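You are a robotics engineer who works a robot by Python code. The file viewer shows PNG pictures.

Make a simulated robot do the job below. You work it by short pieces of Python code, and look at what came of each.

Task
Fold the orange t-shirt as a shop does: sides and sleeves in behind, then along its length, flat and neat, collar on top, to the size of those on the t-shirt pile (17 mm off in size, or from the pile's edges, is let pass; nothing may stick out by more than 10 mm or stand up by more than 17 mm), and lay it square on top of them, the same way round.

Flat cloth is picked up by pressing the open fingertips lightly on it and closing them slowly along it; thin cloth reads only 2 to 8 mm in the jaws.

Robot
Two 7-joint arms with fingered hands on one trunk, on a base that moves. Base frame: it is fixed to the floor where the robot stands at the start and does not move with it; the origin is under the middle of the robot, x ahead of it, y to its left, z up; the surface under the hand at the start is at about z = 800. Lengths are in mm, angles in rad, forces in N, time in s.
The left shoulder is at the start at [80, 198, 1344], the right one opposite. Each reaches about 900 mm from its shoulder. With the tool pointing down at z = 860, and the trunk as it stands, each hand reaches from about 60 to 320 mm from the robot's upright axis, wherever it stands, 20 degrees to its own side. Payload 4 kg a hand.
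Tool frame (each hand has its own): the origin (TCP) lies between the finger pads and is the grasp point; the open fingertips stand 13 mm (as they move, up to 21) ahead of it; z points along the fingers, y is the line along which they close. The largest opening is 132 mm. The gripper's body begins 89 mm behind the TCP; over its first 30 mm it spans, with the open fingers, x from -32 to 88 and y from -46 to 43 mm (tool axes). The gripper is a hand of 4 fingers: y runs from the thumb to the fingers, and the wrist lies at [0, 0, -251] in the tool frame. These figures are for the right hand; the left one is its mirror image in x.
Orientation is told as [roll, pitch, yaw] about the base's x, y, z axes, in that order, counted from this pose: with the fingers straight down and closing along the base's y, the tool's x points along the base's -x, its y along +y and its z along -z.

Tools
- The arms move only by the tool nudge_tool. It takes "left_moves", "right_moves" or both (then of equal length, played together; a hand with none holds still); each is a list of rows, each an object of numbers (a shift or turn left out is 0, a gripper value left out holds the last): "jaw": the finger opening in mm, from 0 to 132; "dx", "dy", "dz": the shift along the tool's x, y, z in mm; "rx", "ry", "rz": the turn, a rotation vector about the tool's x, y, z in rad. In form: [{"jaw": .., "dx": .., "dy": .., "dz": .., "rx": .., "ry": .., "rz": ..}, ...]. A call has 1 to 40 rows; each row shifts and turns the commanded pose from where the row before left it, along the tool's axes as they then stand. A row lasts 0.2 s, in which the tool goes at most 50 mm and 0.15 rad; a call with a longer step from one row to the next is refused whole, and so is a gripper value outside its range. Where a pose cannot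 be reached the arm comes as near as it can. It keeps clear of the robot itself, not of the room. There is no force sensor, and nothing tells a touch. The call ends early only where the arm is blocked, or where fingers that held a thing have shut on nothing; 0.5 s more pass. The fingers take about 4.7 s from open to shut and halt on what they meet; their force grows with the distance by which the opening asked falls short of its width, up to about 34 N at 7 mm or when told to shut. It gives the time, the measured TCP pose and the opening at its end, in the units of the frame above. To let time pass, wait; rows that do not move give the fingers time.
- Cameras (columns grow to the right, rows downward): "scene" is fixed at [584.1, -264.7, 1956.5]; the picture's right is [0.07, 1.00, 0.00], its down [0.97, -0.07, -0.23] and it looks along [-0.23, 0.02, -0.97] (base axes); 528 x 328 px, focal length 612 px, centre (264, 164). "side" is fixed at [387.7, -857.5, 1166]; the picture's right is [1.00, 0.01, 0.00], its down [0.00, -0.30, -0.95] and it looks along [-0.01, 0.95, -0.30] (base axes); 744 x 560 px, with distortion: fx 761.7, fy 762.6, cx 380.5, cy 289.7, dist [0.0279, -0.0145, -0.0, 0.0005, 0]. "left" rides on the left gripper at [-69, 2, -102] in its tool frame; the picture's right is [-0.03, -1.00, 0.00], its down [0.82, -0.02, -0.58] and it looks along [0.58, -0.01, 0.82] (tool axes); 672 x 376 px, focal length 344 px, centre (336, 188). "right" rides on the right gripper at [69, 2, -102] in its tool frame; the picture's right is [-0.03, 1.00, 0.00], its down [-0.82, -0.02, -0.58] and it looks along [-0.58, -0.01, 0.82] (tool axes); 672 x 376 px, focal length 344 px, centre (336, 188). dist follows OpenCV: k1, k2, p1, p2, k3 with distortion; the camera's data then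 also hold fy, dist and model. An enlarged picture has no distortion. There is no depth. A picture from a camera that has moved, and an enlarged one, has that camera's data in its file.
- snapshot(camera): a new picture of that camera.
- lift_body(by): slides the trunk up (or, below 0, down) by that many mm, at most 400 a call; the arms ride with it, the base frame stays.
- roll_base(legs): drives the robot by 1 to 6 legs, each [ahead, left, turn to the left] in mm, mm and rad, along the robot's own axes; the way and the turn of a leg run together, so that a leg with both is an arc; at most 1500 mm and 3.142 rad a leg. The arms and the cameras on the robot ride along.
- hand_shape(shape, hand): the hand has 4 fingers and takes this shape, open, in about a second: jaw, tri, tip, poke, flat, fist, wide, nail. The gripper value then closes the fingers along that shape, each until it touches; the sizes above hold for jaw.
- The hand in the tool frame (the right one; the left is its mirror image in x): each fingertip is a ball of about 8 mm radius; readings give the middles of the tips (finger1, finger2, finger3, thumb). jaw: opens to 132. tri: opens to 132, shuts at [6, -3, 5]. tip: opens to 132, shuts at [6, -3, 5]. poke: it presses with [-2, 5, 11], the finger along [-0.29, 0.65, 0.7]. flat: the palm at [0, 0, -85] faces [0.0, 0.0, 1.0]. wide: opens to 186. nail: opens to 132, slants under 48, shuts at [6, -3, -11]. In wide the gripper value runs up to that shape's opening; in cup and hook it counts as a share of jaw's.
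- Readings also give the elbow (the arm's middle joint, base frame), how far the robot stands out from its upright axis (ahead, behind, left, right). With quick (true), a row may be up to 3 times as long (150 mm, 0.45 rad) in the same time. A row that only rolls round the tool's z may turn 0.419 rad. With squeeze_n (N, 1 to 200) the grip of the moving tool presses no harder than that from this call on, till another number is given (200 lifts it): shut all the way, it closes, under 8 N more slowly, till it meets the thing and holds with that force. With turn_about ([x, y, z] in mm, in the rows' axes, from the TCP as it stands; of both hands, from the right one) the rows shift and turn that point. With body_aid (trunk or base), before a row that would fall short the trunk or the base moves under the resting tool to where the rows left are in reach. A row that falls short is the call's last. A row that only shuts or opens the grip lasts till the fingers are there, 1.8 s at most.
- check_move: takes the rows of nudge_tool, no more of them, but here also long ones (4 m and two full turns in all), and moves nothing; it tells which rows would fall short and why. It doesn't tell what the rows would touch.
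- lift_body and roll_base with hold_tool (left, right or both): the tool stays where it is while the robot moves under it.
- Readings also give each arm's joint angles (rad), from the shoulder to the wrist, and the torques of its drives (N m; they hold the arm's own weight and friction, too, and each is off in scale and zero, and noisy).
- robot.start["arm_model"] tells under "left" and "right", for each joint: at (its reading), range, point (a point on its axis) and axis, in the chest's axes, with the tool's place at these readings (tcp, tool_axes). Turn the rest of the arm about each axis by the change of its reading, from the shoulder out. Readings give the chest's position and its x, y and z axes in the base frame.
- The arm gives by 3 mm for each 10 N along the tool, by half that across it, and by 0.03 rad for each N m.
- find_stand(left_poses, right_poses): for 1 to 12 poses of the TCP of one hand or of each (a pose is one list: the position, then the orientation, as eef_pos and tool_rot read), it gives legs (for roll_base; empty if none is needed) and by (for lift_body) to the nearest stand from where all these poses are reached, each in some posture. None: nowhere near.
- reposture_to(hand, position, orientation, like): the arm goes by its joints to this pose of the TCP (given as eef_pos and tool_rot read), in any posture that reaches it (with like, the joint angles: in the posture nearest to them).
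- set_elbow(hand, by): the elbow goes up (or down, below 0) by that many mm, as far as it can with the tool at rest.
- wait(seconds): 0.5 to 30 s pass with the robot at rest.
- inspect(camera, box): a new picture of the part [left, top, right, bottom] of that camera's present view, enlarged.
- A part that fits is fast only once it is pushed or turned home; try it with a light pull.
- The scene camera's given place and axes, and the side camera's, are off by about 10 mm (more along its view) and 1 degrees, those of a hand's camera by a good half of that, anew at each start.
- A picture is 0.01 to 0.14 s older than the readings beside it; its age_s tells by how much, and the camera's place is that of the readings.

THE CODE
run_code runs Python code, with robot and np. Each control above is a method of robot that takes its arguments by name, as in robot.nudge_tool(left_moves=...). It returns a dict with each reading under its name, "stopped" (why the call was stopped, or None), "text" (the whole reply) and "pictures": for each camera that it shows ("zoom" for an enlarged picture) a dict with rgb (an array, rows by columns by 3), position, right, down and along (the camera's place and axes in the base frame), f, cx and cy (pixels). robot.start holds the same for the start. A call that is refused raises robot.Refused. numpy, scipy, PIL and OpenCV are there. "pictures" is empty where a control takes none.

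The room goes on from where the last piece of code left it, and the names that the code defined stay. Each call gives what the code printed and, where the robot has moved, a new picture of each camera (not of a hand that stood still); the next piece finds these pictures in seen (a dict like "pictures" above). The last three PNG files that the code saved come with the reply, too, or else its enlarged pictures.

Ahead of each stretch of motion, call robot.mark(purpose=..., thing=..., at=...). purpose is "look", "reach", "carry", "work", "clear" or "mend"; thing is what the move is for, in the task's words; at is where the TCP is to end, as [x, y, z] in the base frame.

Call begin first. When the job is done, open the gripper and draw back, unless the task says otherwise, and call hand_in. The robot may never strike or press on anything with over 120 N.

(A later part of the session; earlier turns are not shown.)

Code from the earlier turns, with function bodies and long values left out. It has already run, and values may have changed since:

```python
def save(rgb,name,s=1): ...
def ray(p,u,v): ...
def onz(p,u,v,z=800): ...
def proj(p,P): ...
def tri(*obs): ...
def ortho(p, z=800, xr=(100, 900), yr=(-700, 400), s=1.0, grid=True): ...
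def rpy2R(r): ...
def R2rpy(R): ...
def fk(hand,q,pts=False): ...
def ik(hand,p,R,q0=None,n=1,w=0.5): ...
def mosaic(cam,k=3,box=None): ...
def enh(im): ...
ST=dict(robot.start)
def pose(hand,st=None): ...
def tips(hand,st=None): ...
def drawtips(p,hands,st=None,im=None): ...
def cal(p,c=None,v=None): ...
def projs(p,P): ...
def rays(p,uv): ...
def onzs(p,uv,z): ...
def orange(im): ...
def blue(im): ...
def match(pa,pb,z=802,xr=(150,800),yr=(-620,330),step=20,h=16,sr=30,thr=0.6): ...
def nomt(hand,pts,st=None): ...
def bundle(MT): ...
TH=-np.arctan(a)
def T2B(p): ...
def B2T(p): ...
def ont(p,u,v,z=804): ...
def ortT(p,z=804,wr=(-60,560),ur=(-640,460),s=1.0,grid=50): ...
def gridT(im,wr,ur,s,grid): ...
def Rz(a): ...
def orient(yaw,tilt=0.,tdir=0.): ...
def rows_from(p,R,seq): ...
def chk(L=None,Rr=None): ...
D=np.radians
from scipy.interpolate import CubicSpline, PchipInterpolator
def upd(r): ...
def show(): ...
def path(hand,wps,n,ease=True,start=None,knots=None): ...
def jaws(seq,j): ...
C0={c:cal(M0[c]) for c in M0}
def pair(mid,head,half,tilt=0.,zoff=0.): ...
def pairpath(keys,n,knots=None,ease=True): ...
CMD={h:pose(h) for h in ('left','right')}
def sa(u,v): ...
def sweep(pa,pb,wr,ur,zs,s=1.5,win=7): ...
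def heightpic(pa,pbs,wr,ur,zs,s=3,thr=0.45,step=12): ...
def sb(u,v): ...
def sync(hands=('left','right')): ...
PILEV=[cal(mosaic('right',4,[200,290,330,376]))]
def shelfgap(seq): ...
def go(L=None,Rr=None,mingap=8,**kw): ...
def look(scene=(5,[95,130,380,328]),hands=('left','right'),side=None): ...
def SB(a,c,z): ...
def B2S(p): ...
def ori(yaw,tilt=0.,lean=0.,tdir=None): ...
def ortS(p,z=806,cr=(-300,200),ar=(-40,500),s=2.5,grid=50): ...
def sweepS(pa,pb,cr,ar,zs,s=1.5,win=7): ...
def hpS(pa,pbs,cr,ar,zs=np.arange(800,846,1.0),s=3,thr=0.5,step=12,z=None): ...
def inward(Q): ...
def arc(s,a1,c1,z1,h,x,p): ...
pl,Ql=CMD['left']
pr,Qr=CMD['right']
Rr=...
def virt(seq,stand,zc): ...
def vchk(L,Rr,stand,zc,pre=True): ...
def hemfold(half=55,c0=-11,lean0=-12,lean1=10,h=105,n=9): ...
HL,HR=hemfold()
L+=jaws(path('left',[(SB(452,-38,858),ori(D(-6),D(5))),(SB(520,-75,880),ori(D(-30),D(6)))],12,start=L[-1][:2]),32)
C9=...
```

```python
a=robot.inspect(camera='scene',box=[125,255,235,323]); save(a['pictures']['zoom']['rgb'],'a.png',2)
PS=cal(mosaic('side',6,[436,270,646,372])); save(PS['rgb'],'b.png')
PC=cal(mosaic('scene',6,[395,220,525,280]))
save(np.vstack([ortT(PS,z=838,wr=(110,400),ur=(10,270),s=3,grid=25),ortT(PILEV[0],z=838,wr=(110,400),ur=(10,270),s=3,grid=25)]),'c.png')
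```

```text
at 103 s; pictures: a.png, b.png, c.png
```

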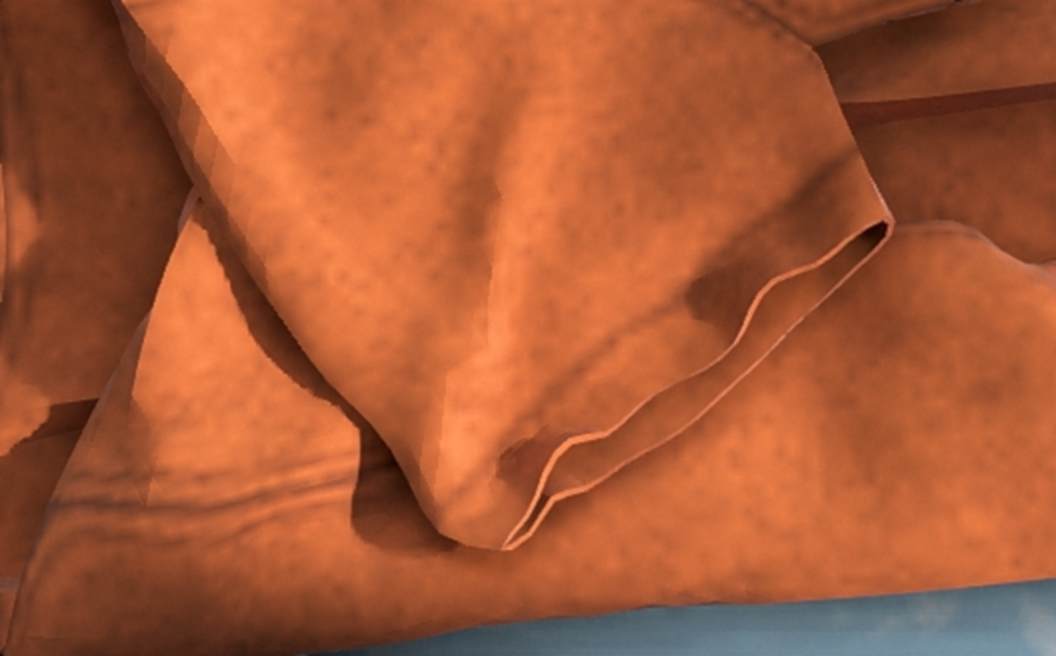

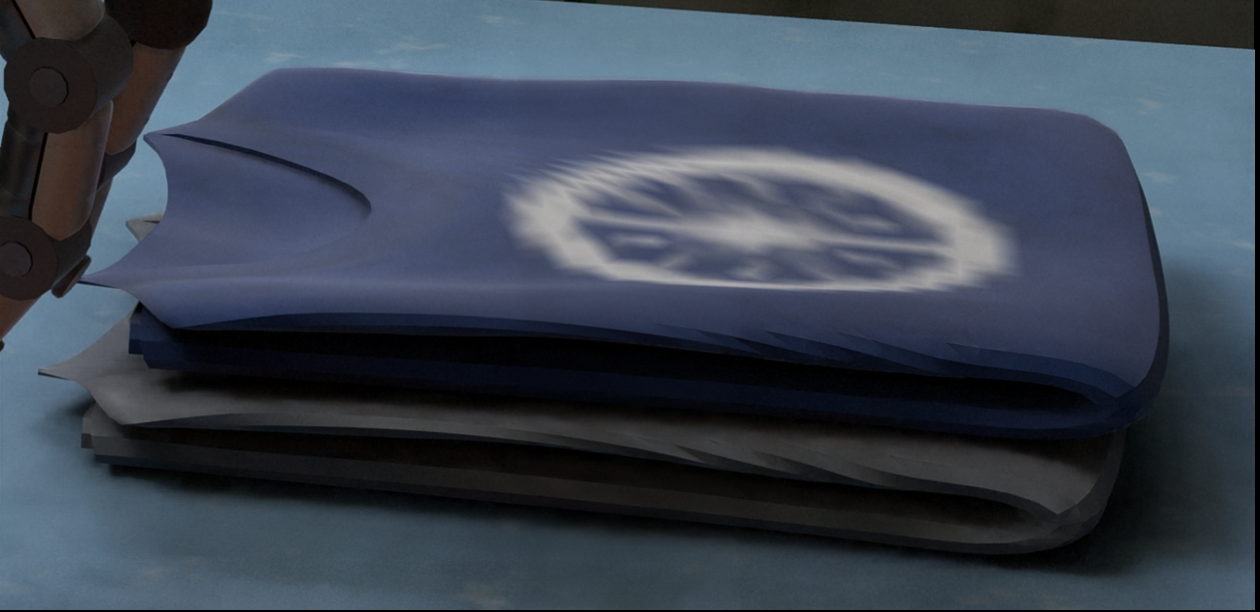

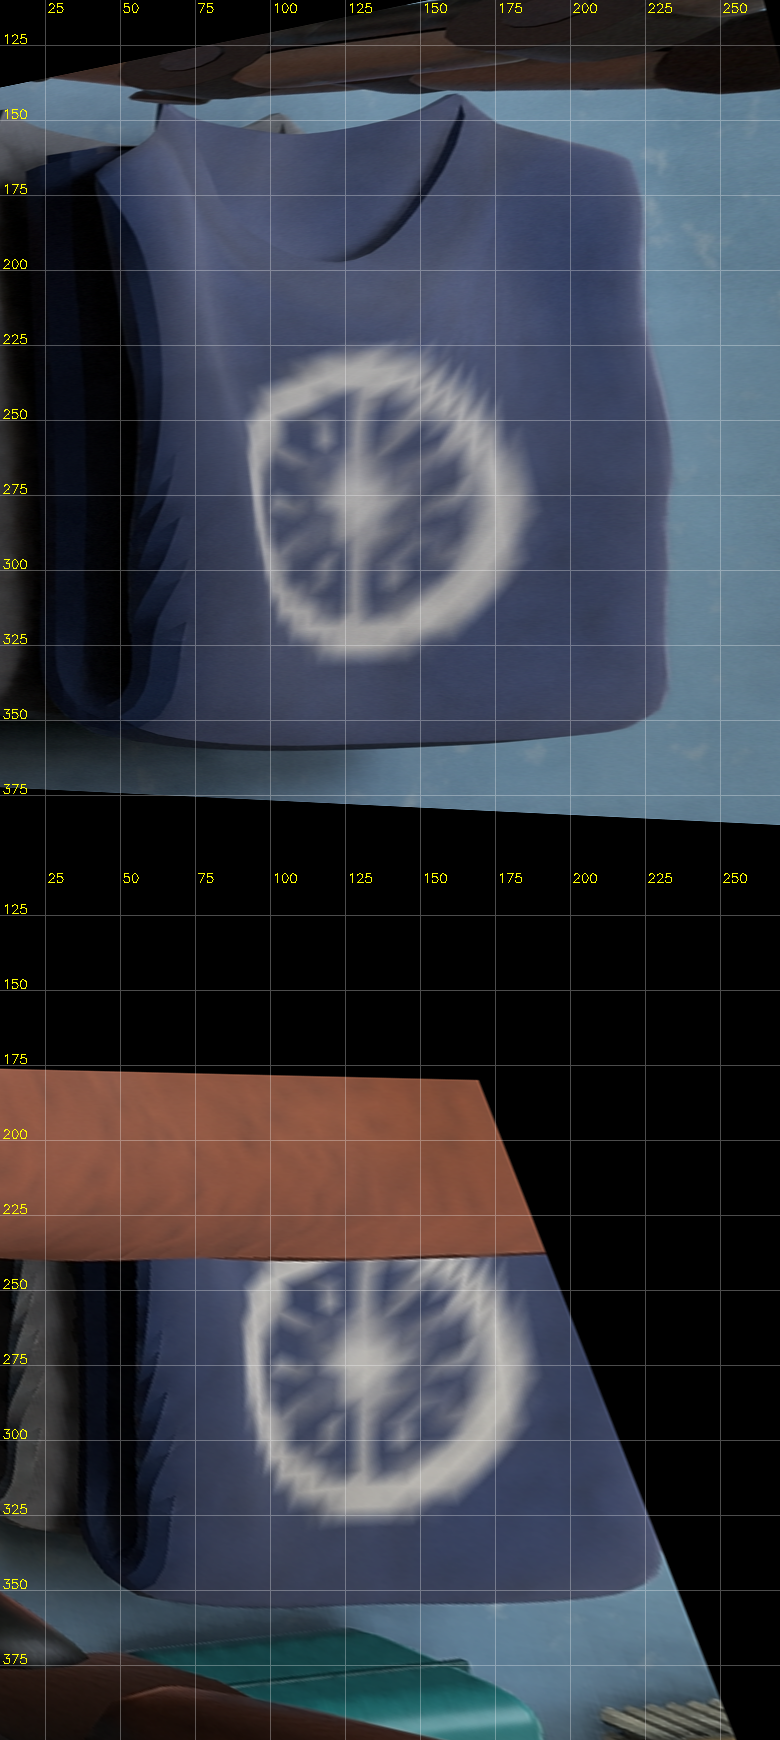

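```python
Q0=ori(0,D(1))
s1=jaws(path('right',[(SB(255,-100,856),ori(D(-5),D(2))),(SB(248,-89,819),Q0)],8),13)
s2=[(SB(248,-89,818),Q0,13)]
s3=jaws(path('right',[(SB(240,-75,848),Q0),(SB(205,5,856),ori(D(0),D(2))),(SB(186,18,833),ori(0,D(2)))],9,start=s2[-1][:2]),13)
s4=jaws(path('right',[(SB(150,27,831),ori(0,D(2))),(SB(112,32,832),ori(0,D(2)))],7,start=s3[-1][:2]),13)
s5=jaws(path('right',[(SB(115,25,868),ori(D(-3),D(3))),(SB(220,-70,900),ori(D(-20),D(3))),(SB(310,-170,895),ori(D(-40),D(3)))],11,start=s4[-1][:2]),32)
Rr=s1+s2+s3+s4+s5
go(None,Rr,dry=True)
```

```text
shelf gap 171
right_moves 36 43.0 0.09
every row is in reach
at 103 s; pictures: scene, side
```

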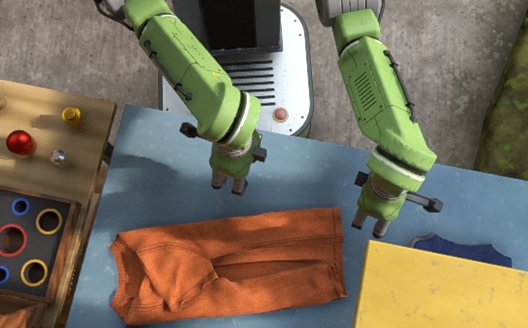

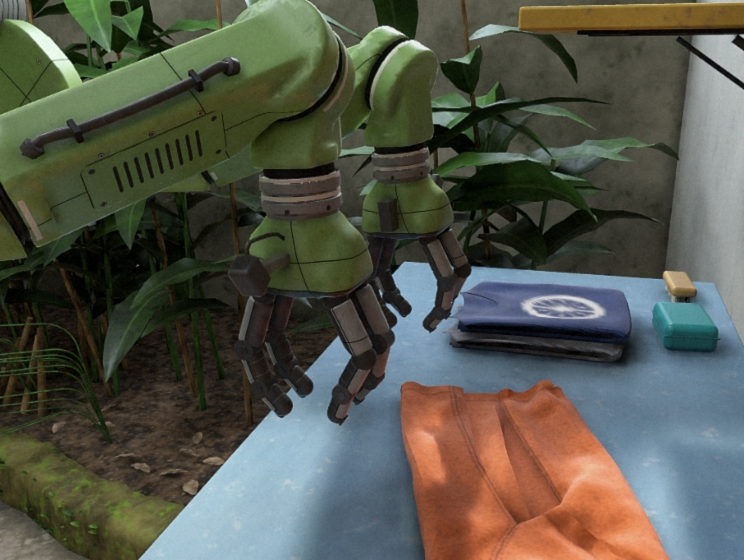

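```python
s3=jaws(path('right',[(SB(240,-75,850),Q0),(SB(180,8,866),ori(D(0),D(2))),(SB(160,30,858),ori(0,D(2))),(SB(156,32,828),ori(0,D(2)))],11,start=s2[-1][:2]),13)
s4=jaws(path('right',[(SB(143,34,827),ori(0,D(2)))],3,start=s3[-1][:2]),13)
s5=jaws(path('right',[(SB(143,30,868),ori(D(-3),D(3))),(SB(225,-70,900),ori(D(-20),D(3))),(SB(310,-170,895),ori(D(-40),D(3)))],12,start=s4[-1][:2]),[13,13]+[32]*10)
Rr=s1+s2+s3+s4+s5
robot.mark(purpose='work',thing='orange t-shirt',at=s4[-1][0].round(0).tolist())
r=go(None,Rr); show()
C10={'right':cal(mosaic('right',2)),'left':cal(mosaic('left',3,[380,40,672,376])),'scene':cal(mosaic('scene',5,[90,170,380,328])),'side':cal(mosaic('side',3,[280,340,744,560]))}
save(ortS(C10['scene'],z=808,cr=(-150,120),s=2.8),'a.png'); save(C10['side']['rgb'],'b.png'); save(hpS(C10['scene'],[C10['side'],C10['right'],C10['left']],(-125,100),(0,490),s=3,step=11),'c.png')
```

```text
left T [126.2 -36.6 879.6] err [-0.2  0.7 -0.4] rot err [-0.001 -0.002  0.004] jaw 31.7 tipz [5.6 5.5 6.5 4.9] low [864.8 863.  866.4 869.9] tq [-0.04, 12.87, 11.33, 6.36, 0.1, -0.18, 0.05]
right T [ 101.7 -265.7  893.7] err [ 0.8  0.4 -1.3] rot err [-0.003 -0.003  0.001] jaw 31.0 tipz [4.5 5.4 5.5 5.1] low [879.5 879.9 881.9 881.1] tq [0.18, 10.81, 12.19, 5.29, -0.04, 0.1, 0.19]
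t 110.3 base [-121.5, -327.6, -0.005] chest [-117.1, -323.7, 1364.2]
at 110 s; pictures: scene, right, side, a.png, b.png, c.png
```

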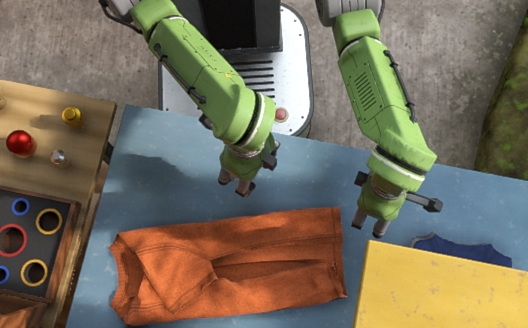

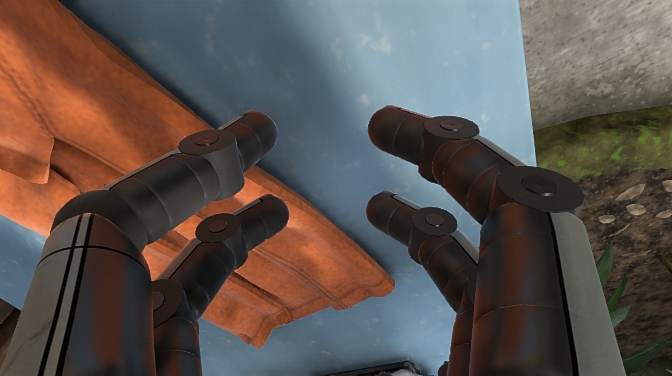

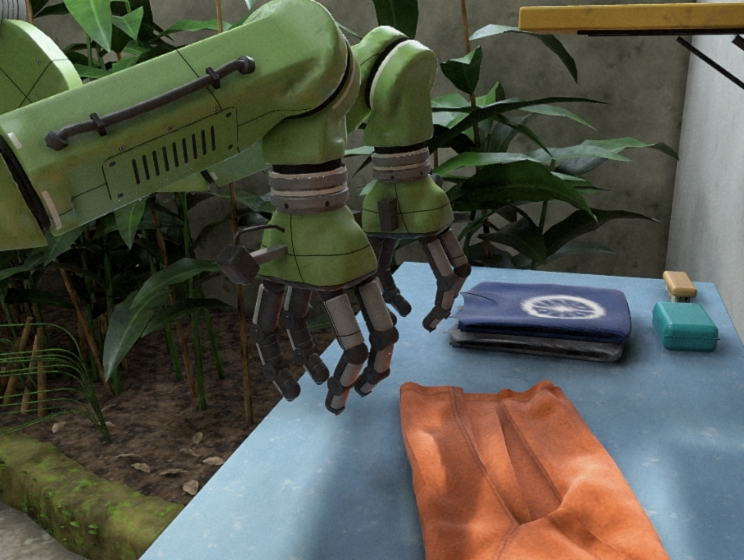

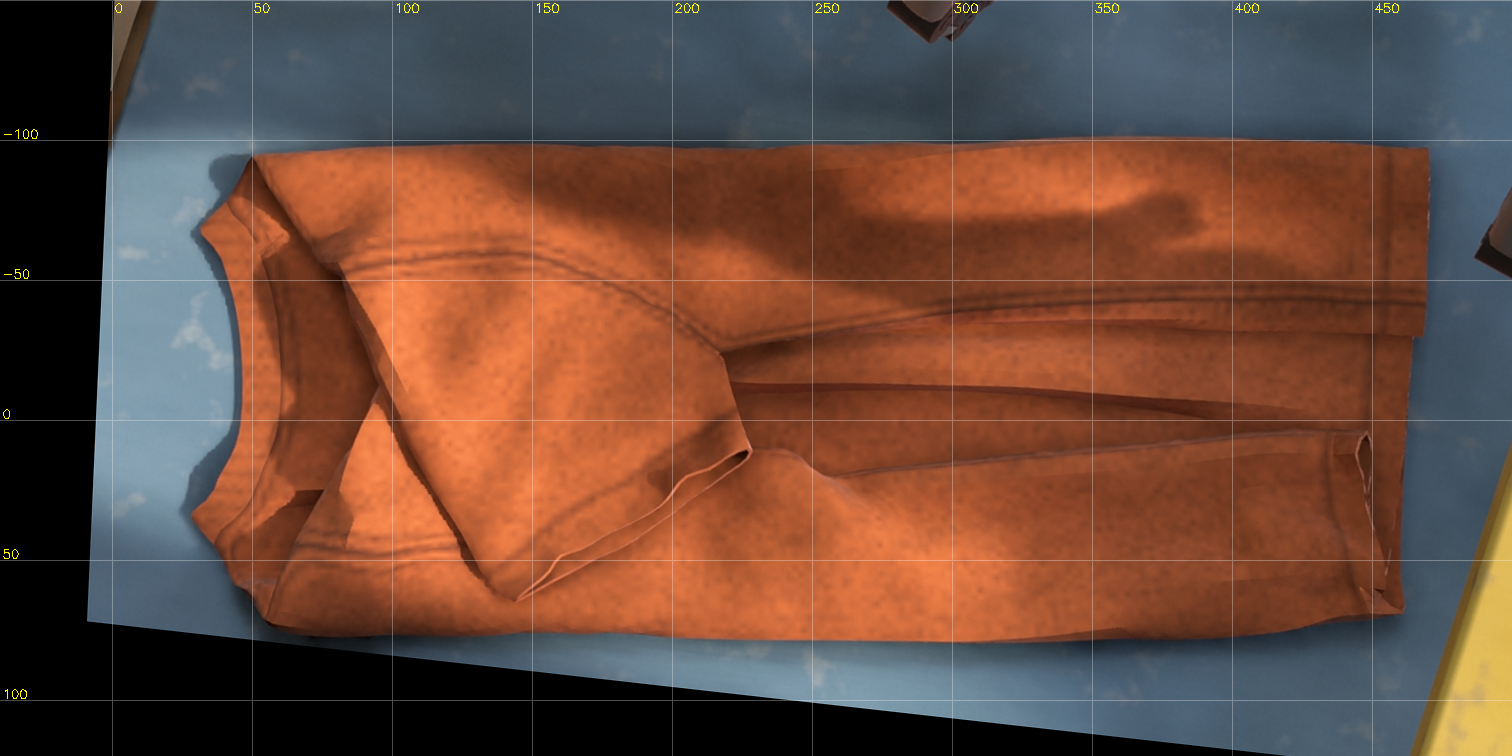

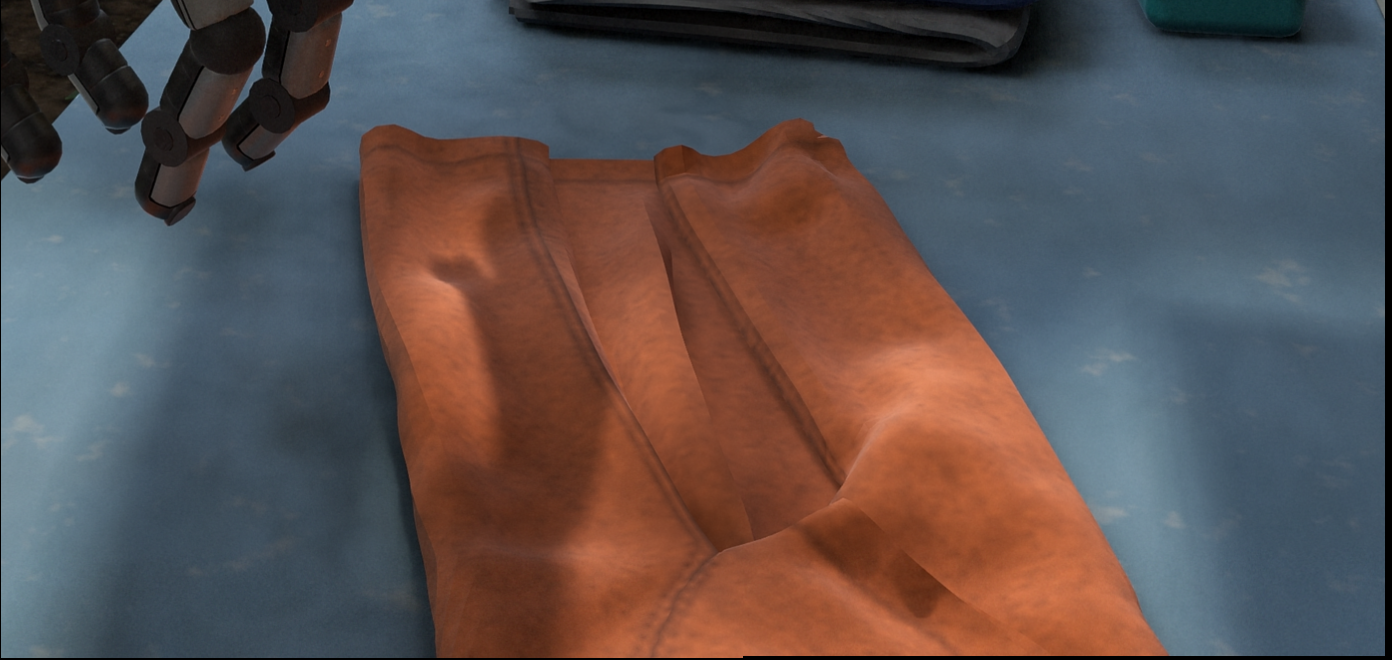

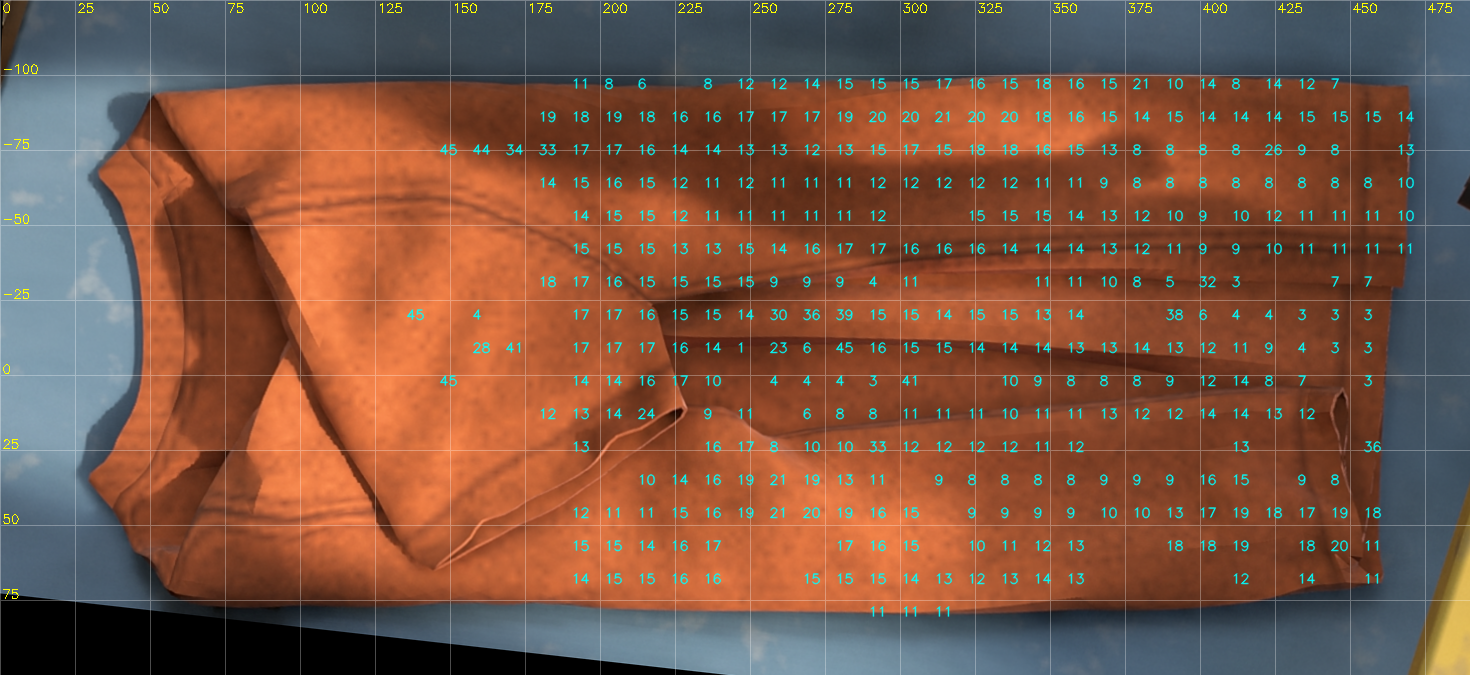

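```python
def standnow():
    x,y,h=ST['robot x, y, heading']; q=B2T([x,y,0]); return np.array([q[0],q[1],np.degrees(h-TH)])
def Vm(th):
    if abs(th)<1e-6: return np.eye(2)
    return np.array([[np.sin(th),-(1-np.cos(th))],[1-np.cos(th),np.sin(th)]])/th
def leg_to(st,s0=None):
    s0=standnow() if s0 is None else np.array(s0,float); th=D(st[2]-s0[2]); d=Rz(-D(s0[2]))[:2,:2]@(np.array(st[:2])-s0[:2])
    v=np.linalg.solve(Vm(th),d); return [float(v[0]),float(v[1]),float(th)]
def along(leg,t,s0=None):
    s0=standnow() if s0 is None else np.array(s0,float); p=s0[:2]+Rz(D(s0[2]))[:2,:2]@Vm(leg[2]*t)@(np.array(leg[:2])*t); return (p[0],p[1],s0[2]+np.degrees(leg[2]*t))
print(standnow())
zc=ST['chest position'][2]
for S2 in [(-195,-55,-52),(-205,-40,-52),(-190,-70,-50)]:
    lg=leg_to(S2); sts=[along(lg,t) for t in np.linspace(0.1,1,10)]
    l=[virt([CMD['left']],s,zc)[0] for s in sts]; r_=[virt([CMD['right']],s,zc)[0] for s in sts]
    HL,HR=hemfold(half=52,c0=-13)
    l+=virt([(SB(445,39,850),ori(D(-90)))]+HL,S2,zc); r_+=virt([(SB(445,-65,850),ori(D(-90)))]+HR,S2,zc)
    print(S2,np.round(lg,2),np.round(sts[4]),chk(l,r_)['text'].split('\nleft fingertips')[0][:700])
```

```text
[-324.32063741 -426.01904683   14.70844006]
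(-195, -55, -52) [  4.14 415.99  -1.16] [-315. -221.  -19.] left hand would fall short: row 8, 9, 10, 11, 12 (row 8: the arm would meet the robot's body; short by 14.0 mm and 0.035 rad; another posture of the arm reaches the last pose; with body_aid the robot looks for a place from which the rows are in reach)
right hand would fall short: row 11, 12, 20 (row 11: the arm would meet the other arm; short by 12.0 mm and 0.07 rad; the last pose is in reach with the trunk moved by -150.0 mm; with body_aid the robot looks for a place from which the rows are in reach)
(-205, -40, -52) [-10.97 427.66  -1.16] [-322. -215.  -19.] left hand would fall short: row 9, 10, 11, 12, 13 (row 9: the arm would meet the robot's body; short by 37.0 mm and 0.122 rad; another posture of the arm reaches the last pose; with body_aid the robot looks for a place from which the rows are in reach)
right hand would fall short: row 11, 12, 20 (row 11: the arm would meet the other arm; short by 10.0 mm and 0.052 rad; the last pose is in reach with the trunk moved by -50.0 mm; with body_aid the robot looks for a place from which the rows are in reach)
(-190, -70, -50) [ 21.19 400.96  -1.13] [-309. -229.  -18.] left hand would fall short: row 8, 9, 10, 11, 12 (row 8: the arm would meet the robot's body; short by 19.0 mm and 0.052 rad; another posture of the arm reaches the last pose; with body_aid the robot looks for a place from which the rows are in reach)
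right hand would fall short: row 11, 12 (row 11: the arm would meet the other arm; short by 15.0 mm and 0.07 rad; another posture of the arm reaches the last pose; with body_aid the robot looks for a place from which the rows are in reach)
at 110 s; pictures: scene, side
```

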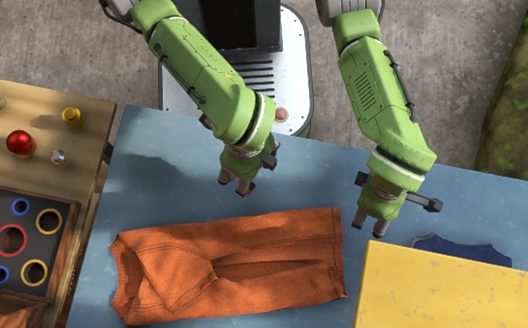

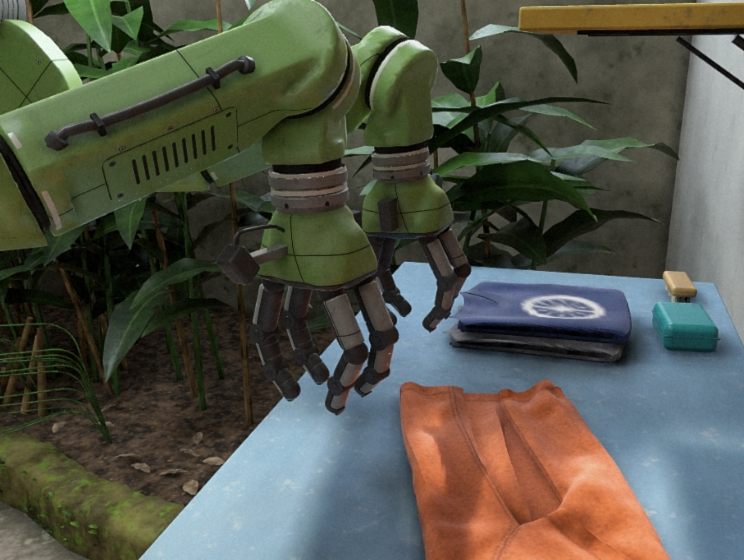

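```python
def hemfold(half=56,c0=-14,lean0=-10,lean1=14,h=100,n=9,splay=2):
    L=[];Rr=[]
    for x in np.linspace(0,1,n):
        a=435+(78-435)*(0.5-0.5*np.cos(np.pi*x)); z=814+20*x+h*np.sin(np.pi*x)
        ln=D(np.interp(x,[0,0.15,0.4,1],[0,lean0,0,lean1]))
        L.append((SB(a,c0+half,z),ori(D(-90),D(-splay),ln))); Rr.append((SB(a,c0-half,z),ori(D(-90),D(splay),ln)))
    return L,Rr
preL=(SB(440,30,846),ori(D(-60),D(3))); preR=(SB(380,-150,880),ori(D(-60),D(3)))
print(shelfgap([preL]))
import re
def brief(t):
    return 'ok' if t.startswith('every') else ' | '.join(m[0][0]+':'+m[1]+' '+m[2][:34] for m in re.findall(r'(left|right) hand would fall short: row ([\d, ]+) \(row \d+: ([^;]*)',t))
for S2 in [(-195,-55,-52),(-180,-70,-50),(-175,-60,-47),(-185,-40,-52),(-180,-30,-56),(-170,-80,-52)]:
    lg=leg_to(S2); sts=[along(lg,t) for t in np.linspace(0.1,1,10)]
    l=[preL]+[virt([preL],s,zc)[0] for s in sts]; r_=[preR]+[virt([preR],s,zc)[0] for s in sts]
    HL,HR=hemfold()
    l+=virt([(SB(447,42,840),HL[0][1])]+HL,S2,zc); r_+=virt([(SB(447,-70,840),HR[0][1])]+HR,S2,zc)
    print(S2,brief(chk(l,r_)['text']))
```

```text
[6]
(-195, -55, -52) ok
(-180, -70, -50) r:12 the arm would meet the other arm
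(-175, -60, -47) ok
(-185, -40, -52) ok
(-180, -30, -56) ok
(-170, -80, -52) l:13 the arm would meet the other arm | r:12, 13 the arm would meet the other arm
at 110 s; pictures: scene, side
```

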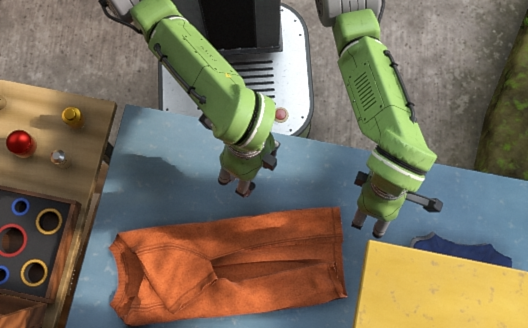

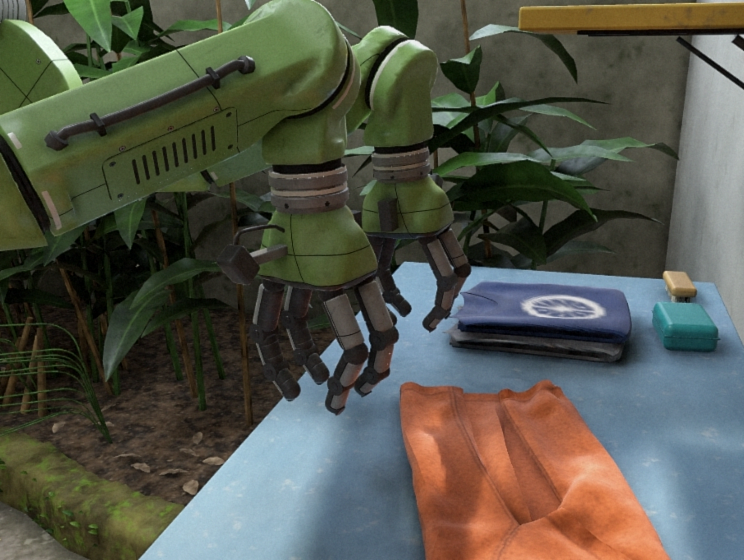

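```python
sd=cal(mosaic('side',3,[250,0,744,140])); save(sd['rgb'],'a.png')
def ony(p,u,v,y):
    o,d=ray(p,u,v); return o+d*(y-o[1])/d[1]
pW=pose('left')[0]-pose('left')[1][:,2]*251; print(pW, projs(sd,pW))
print('shelf underside',ony(C0['side'],1040,64,T2B([228,-79,0])[1]),ony(C0['side'],1160,73,T2B([290,-40,0])[1]))
```

```text
[ 387.74092652  -69.16348973 1129.17752321] [426.91904755 228.66013076]
shelf underside [ 502.57293947 -135.30116497 1169.72269062] [ 562.03736126 -113.67063262 1165.61476119]
at 110 s; pictures: a.png
```

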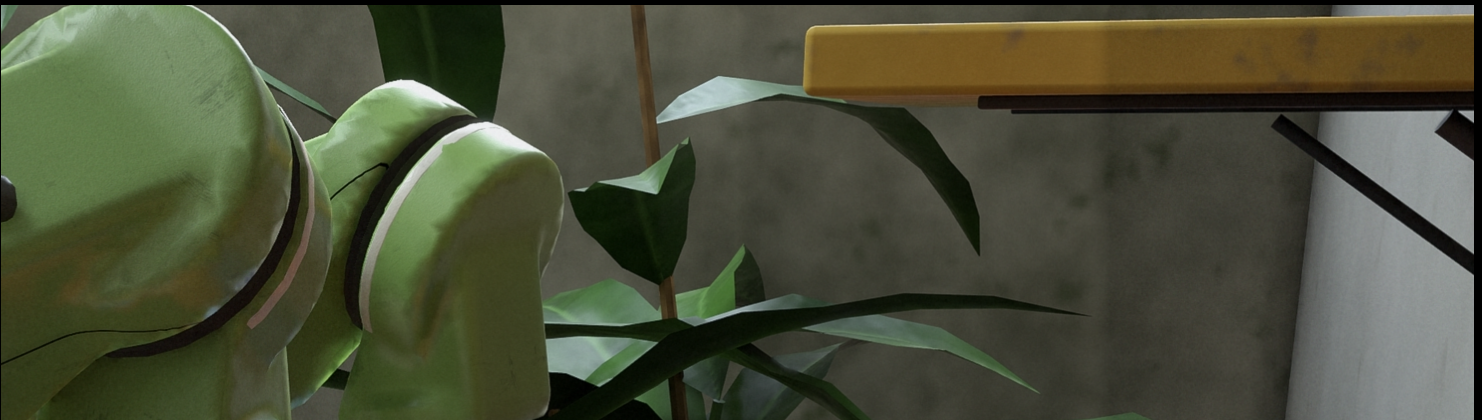

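```python
preL=(SB(432,28,848),ori(D(-65),D(2),D(-2)))
L=path('left',[(SB(470,-15,856),ori(D(-48),D(4))),preL],8)
go(L,None,dry=True)
S2=(-190,-45,-52); lg=leg_to(S2); sts=[along(lg,t) for t in np.linspace(0.1,1,10)]
HL,HR=hemfold()
l=[preL]+[virt([preL],s,zc)[0] for s in sts]+virt([(SB(447,42,840),HL[0][1])]+HL,S2,zc); r_=[CMD['right']]+[virt([CMD['right']],s,zc)[0] for s in sts]+virt([(SB(447,-70,840),HR[0][1])]+HR,S2,zc)
res=brief(chk(l,r_)['text']); print(res)
if res=='ok':
    robot.mark(purpose='reach',thing='orange t-shirt',at=preL[0].round(0).tolist())
    r=go(L,None,mingap=2)
    r=robot.roll_base(legs=[lg],hold_tool='both'); upd(r); show(); print(standnow()); print(r['text'][-600:])
```

```text
shelf gap 2
left_moves 8 22.0 0.102
every row is in reach
ok
STOPPED stopped in leg 1: the robot was blocked (the scanner: something stands in the base's way); the commanded pose is now the measured one
left T [249.5 -90.3 848.4] err [-2.5 -0.6  0.4] rot err [-0.001  0.001  0.001] jaw 31.7 tipz [5.6 5.5 6.5 4.9] low [836.  834.5 832.7 835.9] tq [0.17, 5.3, 8.47, 6.33, 0.05, -0.13, 0.04]
right T [ 100.8 -268.7  894.3] err [-0.8 -2.2 -0.7] rot err [-0.001  0.003  0.004] jaw 31.0 tipz [4.5 5.4 5.5 5.1] low [880.3 880.6 882.3 881.6] tq [-0.26, 8.46, 11.89, 5.62, -0.08, 0.03, 0.23]
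t 124.2 base [77.5, -6.9, -1.078] chest [77.8, -7.9, 1364.2]
[-215.07262778  -64.75133115  -46.76993136]
, -24.0, 5.5], [17.6, -24.1, 5.1]]
right_joint angles: [-0.782, -0.213, 0.834, 1.267, 2.297, 2.332, -0.51]
right_joint torques: [-0.26, 8.46, 11.89, 5.62, -0.08, 0.03, 0.23]
right_elbow: [28.0, -198.0, 1085.0]
trunk travel left (down, up): [-774.0, 66.0]
robot x, y, heading: [77.5, -6.9, -1.078]
stands out: [430.0, 280.0, 410.0, 310.0]
chest position: [77.8, -7.9, 1364.2]
chest axes: [[0.4748, -0.8801, -0.0012], [0.8801, 0.4748, -0.0008], [0.0013, -0.0006, 1.0]]
stopped in leg 1: the robot was blocked (the scanner: something stands in the base's way); the commanded pose is now the measured one
at 124 s; pictures: scene, left, side
```

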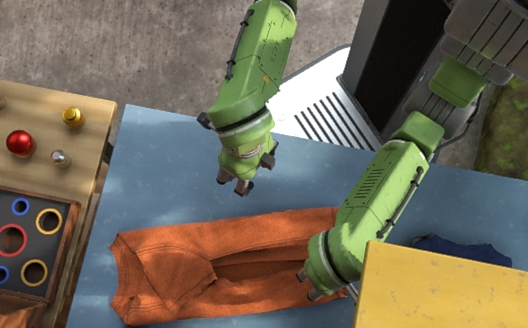

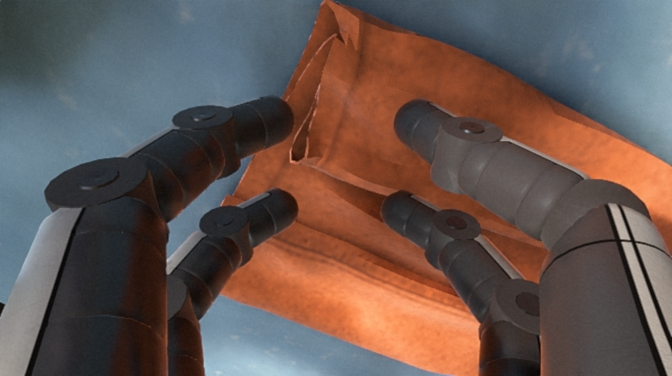

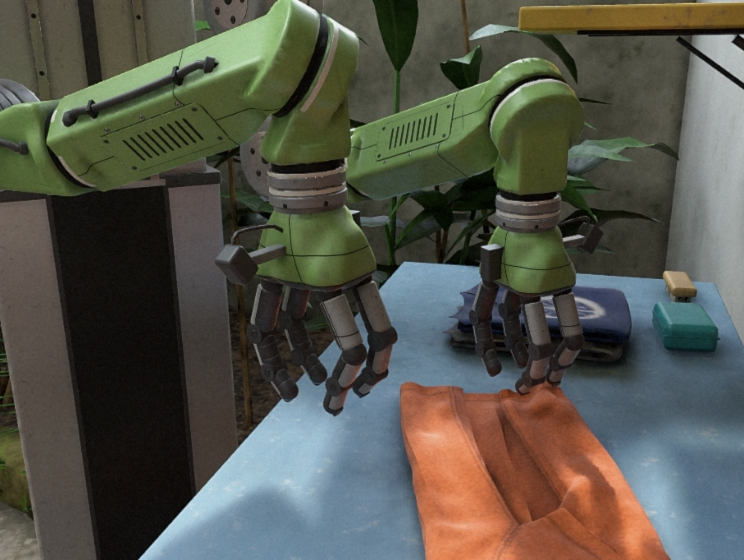

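```python
sync()
for half,sp in [(56,2),(57,3),(58,4),(58,6)]:
    for l1 in (14,22):
        HL,HR=hemfold(half=half,splay=sp,lean1=l1)
        l=[(SB(447,-14+half,840),HL[0][1])]*2+HL; r_=[(SB(400,-110,870),ori(D(-70),D(sp))),(SB(447,-14-half,840),HR[0][1])]+HR
        print(half,sp,l1,brief(chk(l,r_)['text']),shelfgap(l)[:5])
C11={'left':cal(mosaic('left',3,[200,0,560,330])),'scene':cal(mosaic('scene',5,[90,170,380,328])),'side':cal(mosaic('side',3,[280,340,744,560]))}
save(ortS(C11['left'],z=806,cr=(-125,100),ar=(360,510),s=4,grid=25),'a.png')
```

```text
56 2 14 l:3 the arm would meet the other arm [11, 11, 37, 16, 18]
56 2 22 l:3, 11 the arm would meet the other arm [11, 11, 37, 16, 18]
57 3 14 ok [11, 11, 37, 15, 17]
57 3 22 l:11 joint 5 at its end (1 is at the sh [11, 11, 37, 15, 17]
58 4 14 ok [12, 12, 38, 14, 15]
58 4 22 l:11 joint 5 at its end (1 is at the sh [12, 12, 38, 14, 15]
58 6 14 ok [12, 12, 38, 13, 13]
58 6 22 l:11 joint 5 at its end (1 is at the sh [12, 12, 38, 13, 13]
at 124 s; pictures: scene, side, a.png
```

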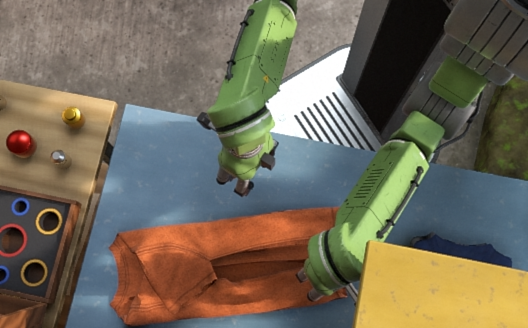

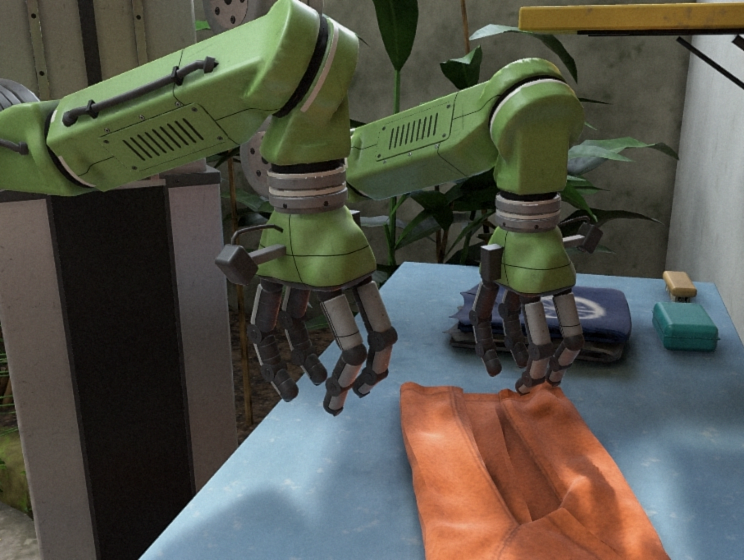

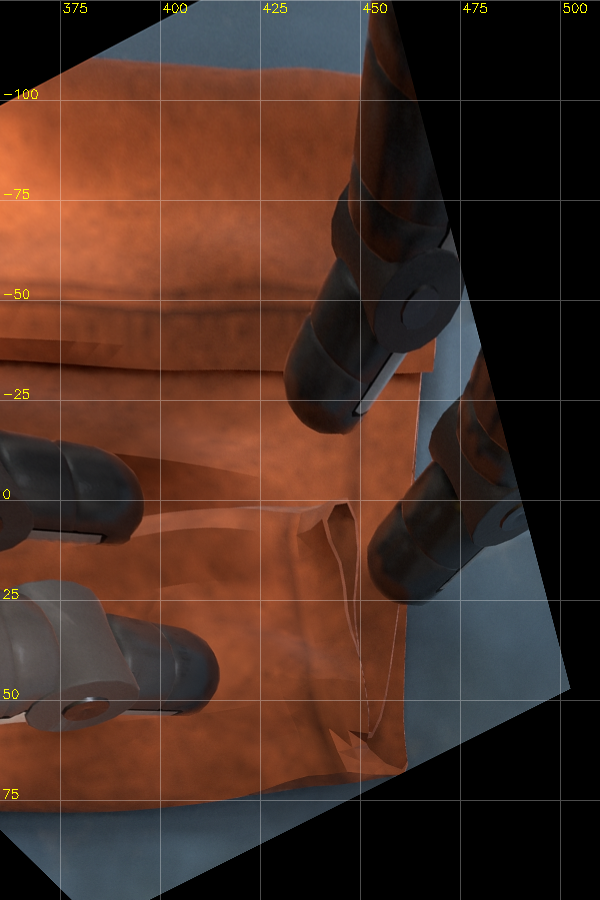

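```python
def QH(h,lean,sp=3,yaw=-92): return ori(D(yaw),D(-sp if h=='left' else sp),D(lean))
CL,CR=44,-70
def plan3(lean1=12,sp1=3,n=22,h=130):
    t=np.arange(1,n+1)/n; x=0.55*t+0.45*(3*t**2-2*t**3); out={}
    for hd_,a0,a1,c0,c1,y1 in [('left',428,84,CL,CL+1,-88),('right',437,75,CR,CR+1,-88)]:
        s=[]
        for k in x:
            a=a0+(a1-a0)*(0.35*k+0.65*(0.5-0.5*np.cos(np.pi*k))); z=815+23*k+h*np.sin(np.pi*k)
            ln=float(PchipInterpolator([0,0.16,0.45,1],[6.5,-7,0,lean1])(k))
            s.append((SB(a,c0+(c1-c0)*k,z),QH(hd_,ln,3+(sp1-3)*k,-92+(y1+92)*k)))
        out[hd_]=s
    return out['left'],out['right']
appL=[(SB(443,CL,836),QH('left',4)),(SB(443,CL,815),QH('left',6.5))]
appR=[(SB(452,CR-6,845),QH('right',4)),(SB(452,CR,815),QH('right',6.5))]
for lean1,sp1 in [(12,3),(16,3),(12,0),(18,0)]:
    FL,FR=plan3(lean1,sp1)
    rl=[(SB(84-d,CL+1,838+z),QH('left',lean1+e,sp1,-88)) for d,z,e in [(12,4,1),(28,6,3),(42,9,5)]]; rr=[(SB(75-d,CR+1,838+z),QH('right',lean1+e,sp1,-88)) for d,z,e in [(12,4,1),(28,6,3),(42,9,5)]]
    print(lean1,sp1,brief(chk([CMD['left']]+appL+FL+rl,[(SB(400,-120,875),ori(D(-70),D(3)))]+appR+FR+rr)['text']),min(shelfgap(appL+FL)))
```

```text
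12 3 r:2, 3 the arm would meet the other arm 8
16 3 l:27, 28 joint 5 at its end (1 is at the sh | r:2, 3 the arm would meet the other arm 8
12 0 r:2, 3 the arm would meet the other arm 8
18 0 l:28 joint 5 at its end (1 is at the sh | r:2, 3 the arm would meet the other arm 8
at 124 s; pictures: scene, side
```

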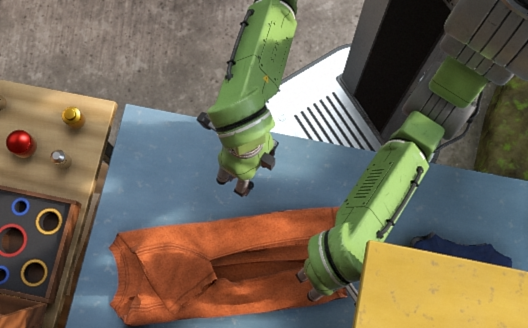

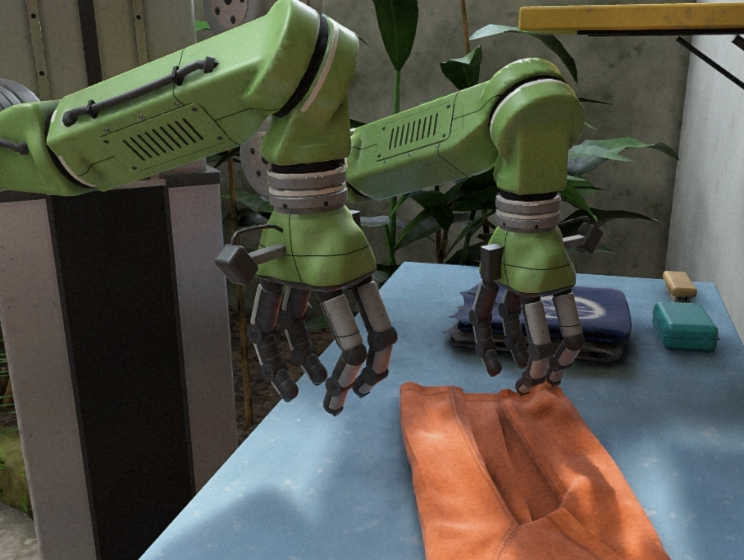

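```python
for lr,sr_,ll,sl_ in [(4,3,6.5,3),(4,4,7,3),(3,4,8,3),(5,5,7,3),(2,3,7,3)]:
    L=jaws(path('left',[(SB(443,CL,836),QH('left',4,sl_)),(SB(443,CL,815),QH('left',ll,sl_))],14),32)
    Rr=jaws(path('right',[(SB(415,-112,872),ori(D(-72),D(4))),(SB(450,CR-5,842),QH('right',1,sr_)),(SB(452,CR,814.5),QH('right',lr,sr_))],14),32)
    print(lr,sr_,ll,sl_,brief(chk(L,Rr)['text']),min(shelfgap(L)))
```

```text
4 3 6.5 3 r:14 the arm would meet the other arm 4
4 4 7 3 ok 4
3 4 8 3 ok 4
5 5 7 3 r:14 the arm would meet the other arm 4
2 3 7 3 ok 4
at 124 s; pictures: scene, side
```

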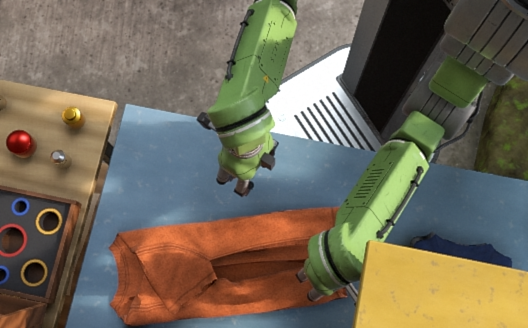

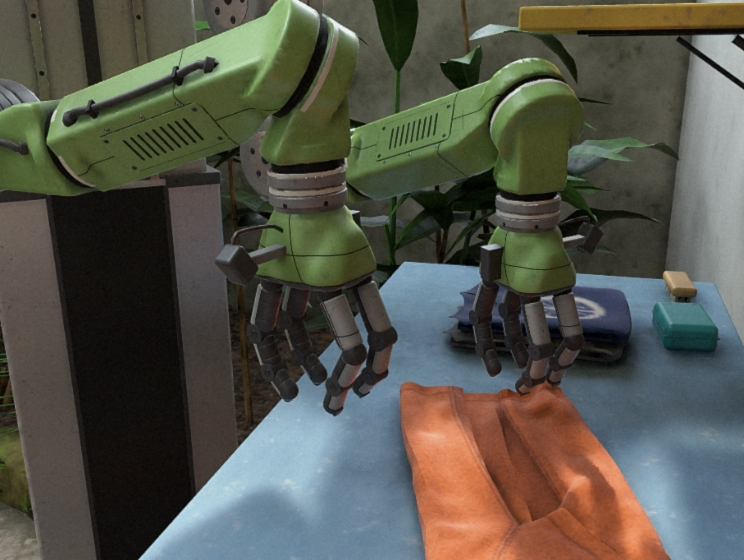

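```python
QLh=QH('left',7,3); QRh=QH('right',3.5,4); gl=SB(443,CL,815.3); gr=SB(452,CR,814.6)
kn=[0,0.55,0.8,1]
L=jaws(path('left',[(SB(440,38,845),ori(D(-84),D(-1),D(2))),(SB(443,CL,834),QH('left',5,3)),(gl,QLh)],14,knots=kn),32)
Rr=jaws(path('right',[(SB(425,-100,866),ori(D(-76),D(4))),(SB(451,CR-3,838),QH('right',1.5,4)),(gr,QRh)],14,knots=kn),32)
robot.mark(purpose='reach',thing='orange t-shirt',at=gr.round(0).tolist())
r=go(L,Rr,mingap=2); show()
```

```text
left T [263.6 -72.5 817.5] err [0.4 1.1 2.2] rot err [ 0.    -0.006  0.001] jaw 32.0 tipz [4.9 5.5 6.5 4.9] low [801.1 801.9 806.8 806.9] tq [-0.93, 2.82, 5.93, 5.1, 0.63, 0.3, 0.01]
right T [152.4 -99.4 816.8] err [0.3 0.9 2.2] rot err [ 0.001 -0.    -0.   ] jaw 31.7 tipz [4.9 5.4 5.5 5.1] low [801.3 803.4 806.1 803.8] tq [-0.78, 10.48, 9.3, 3.98, 0.0, 0.21, 0.24]
t 127.5 base [77.5, -6.8, -1.076] chest [77.2, -6.4, 1364.4]
at 127 s; pictures: scene, right, left, side
```

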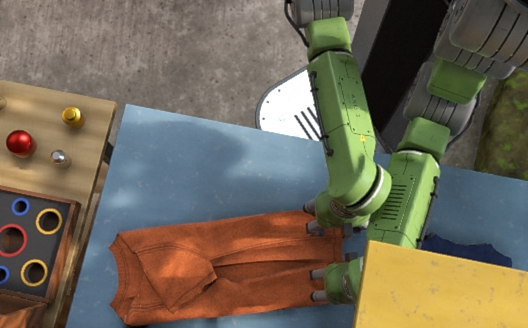

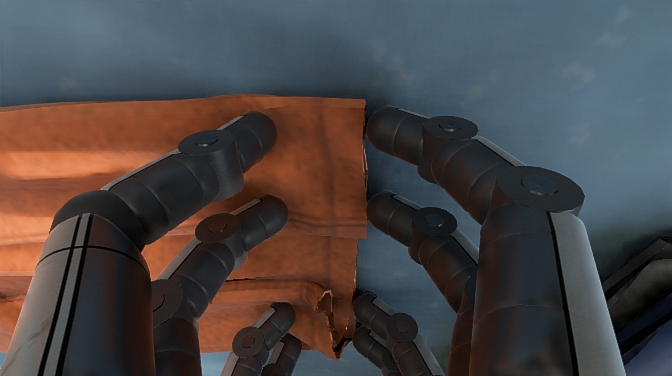

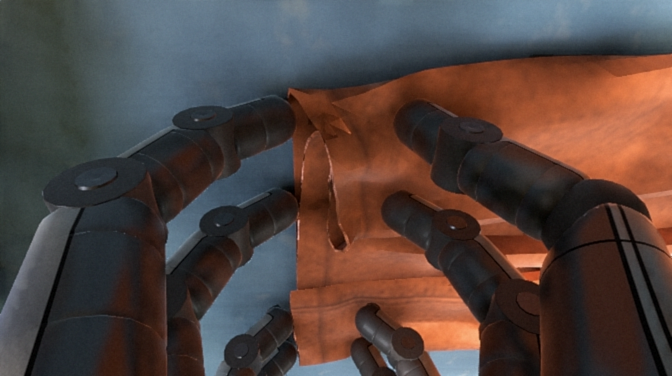

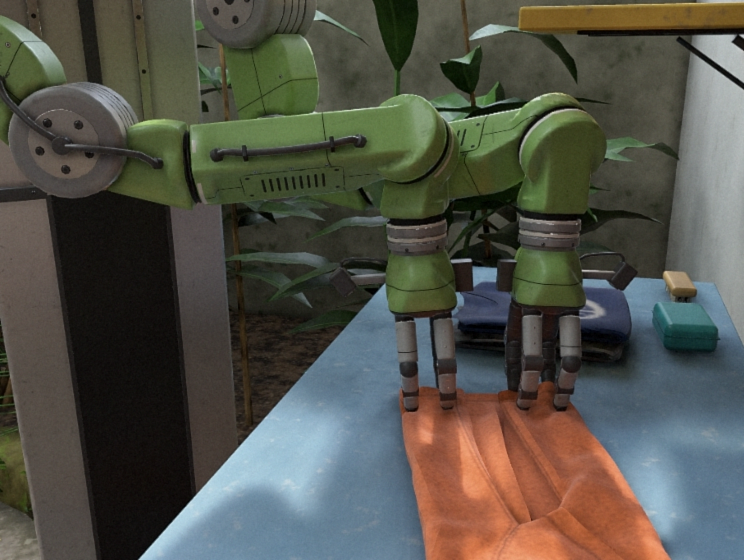

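```python
prof=[(2,27),(4.5,22),(7,17),(10,12),(13,0),(15,0),(15.5,0),(15.5,0)]
L=[(gl+inward(QLh)*d+[0,0,0.6+0.07*d],QLh,j) for d,j in prof]; Rr=[(gr+inward(QRh)*d+[0,0,0.3+0.03*d],QRh,j) for d,j in prof]
robot.mark(purpose='work',thing='orange t-shirt',at=Rr[-1][0].round(0).tolist())
r=go(L,Rr); show(); print(ST['left_fingertips'],ST['right_fingertips'])
a=robot.inspect(camera='left',box=[200,40,460,376]); a=robot.inspect(camera='right',box=[200,40,460,376])
```

```text
left T [267.7 -87.8 817.3] err [0.1 0.7 0.3] rot err [-0.002  0.001  0.001] jaw 15.1 tipz [1.1 1.4 1.8 2.1] low [806.6 807.8 809.3 807.4] tq [-0.1, 5.71, 8.5, 6.5, 0.23, -0.06, 0.02]
right T [ 156.2 -114.9  816.4] err [-0.2  0.4  1. ] rot err [0.003 0.002 0.002] jaw 15.5 tipz [0.2 1.3 0.7 1.5] low [806.6 808.  809.4 806.1] tq [-0.09, 11.04, 10.43, 4.79, -0.23, 0.12, 0.24]
t 129.6 base [77.5, -6.8, -1.078] chest [78.3, -7.2, 1364.2]
[[-17.7, 6.2, 1.1], [18.0, 7.9, 1.4], [17.6, -7.2, 1.8], [-18.3, -8.8, 2.1]] [[17.9, 7.1, 0.2], [-17.9, 6.2, 1.3], [-18.3, -8.0, 0.7], [18.6, -9.7, 1.5]]
at 130 s; pictures: scene, right, left, side, 1028_zoom.png, 1029_zoom.png
```

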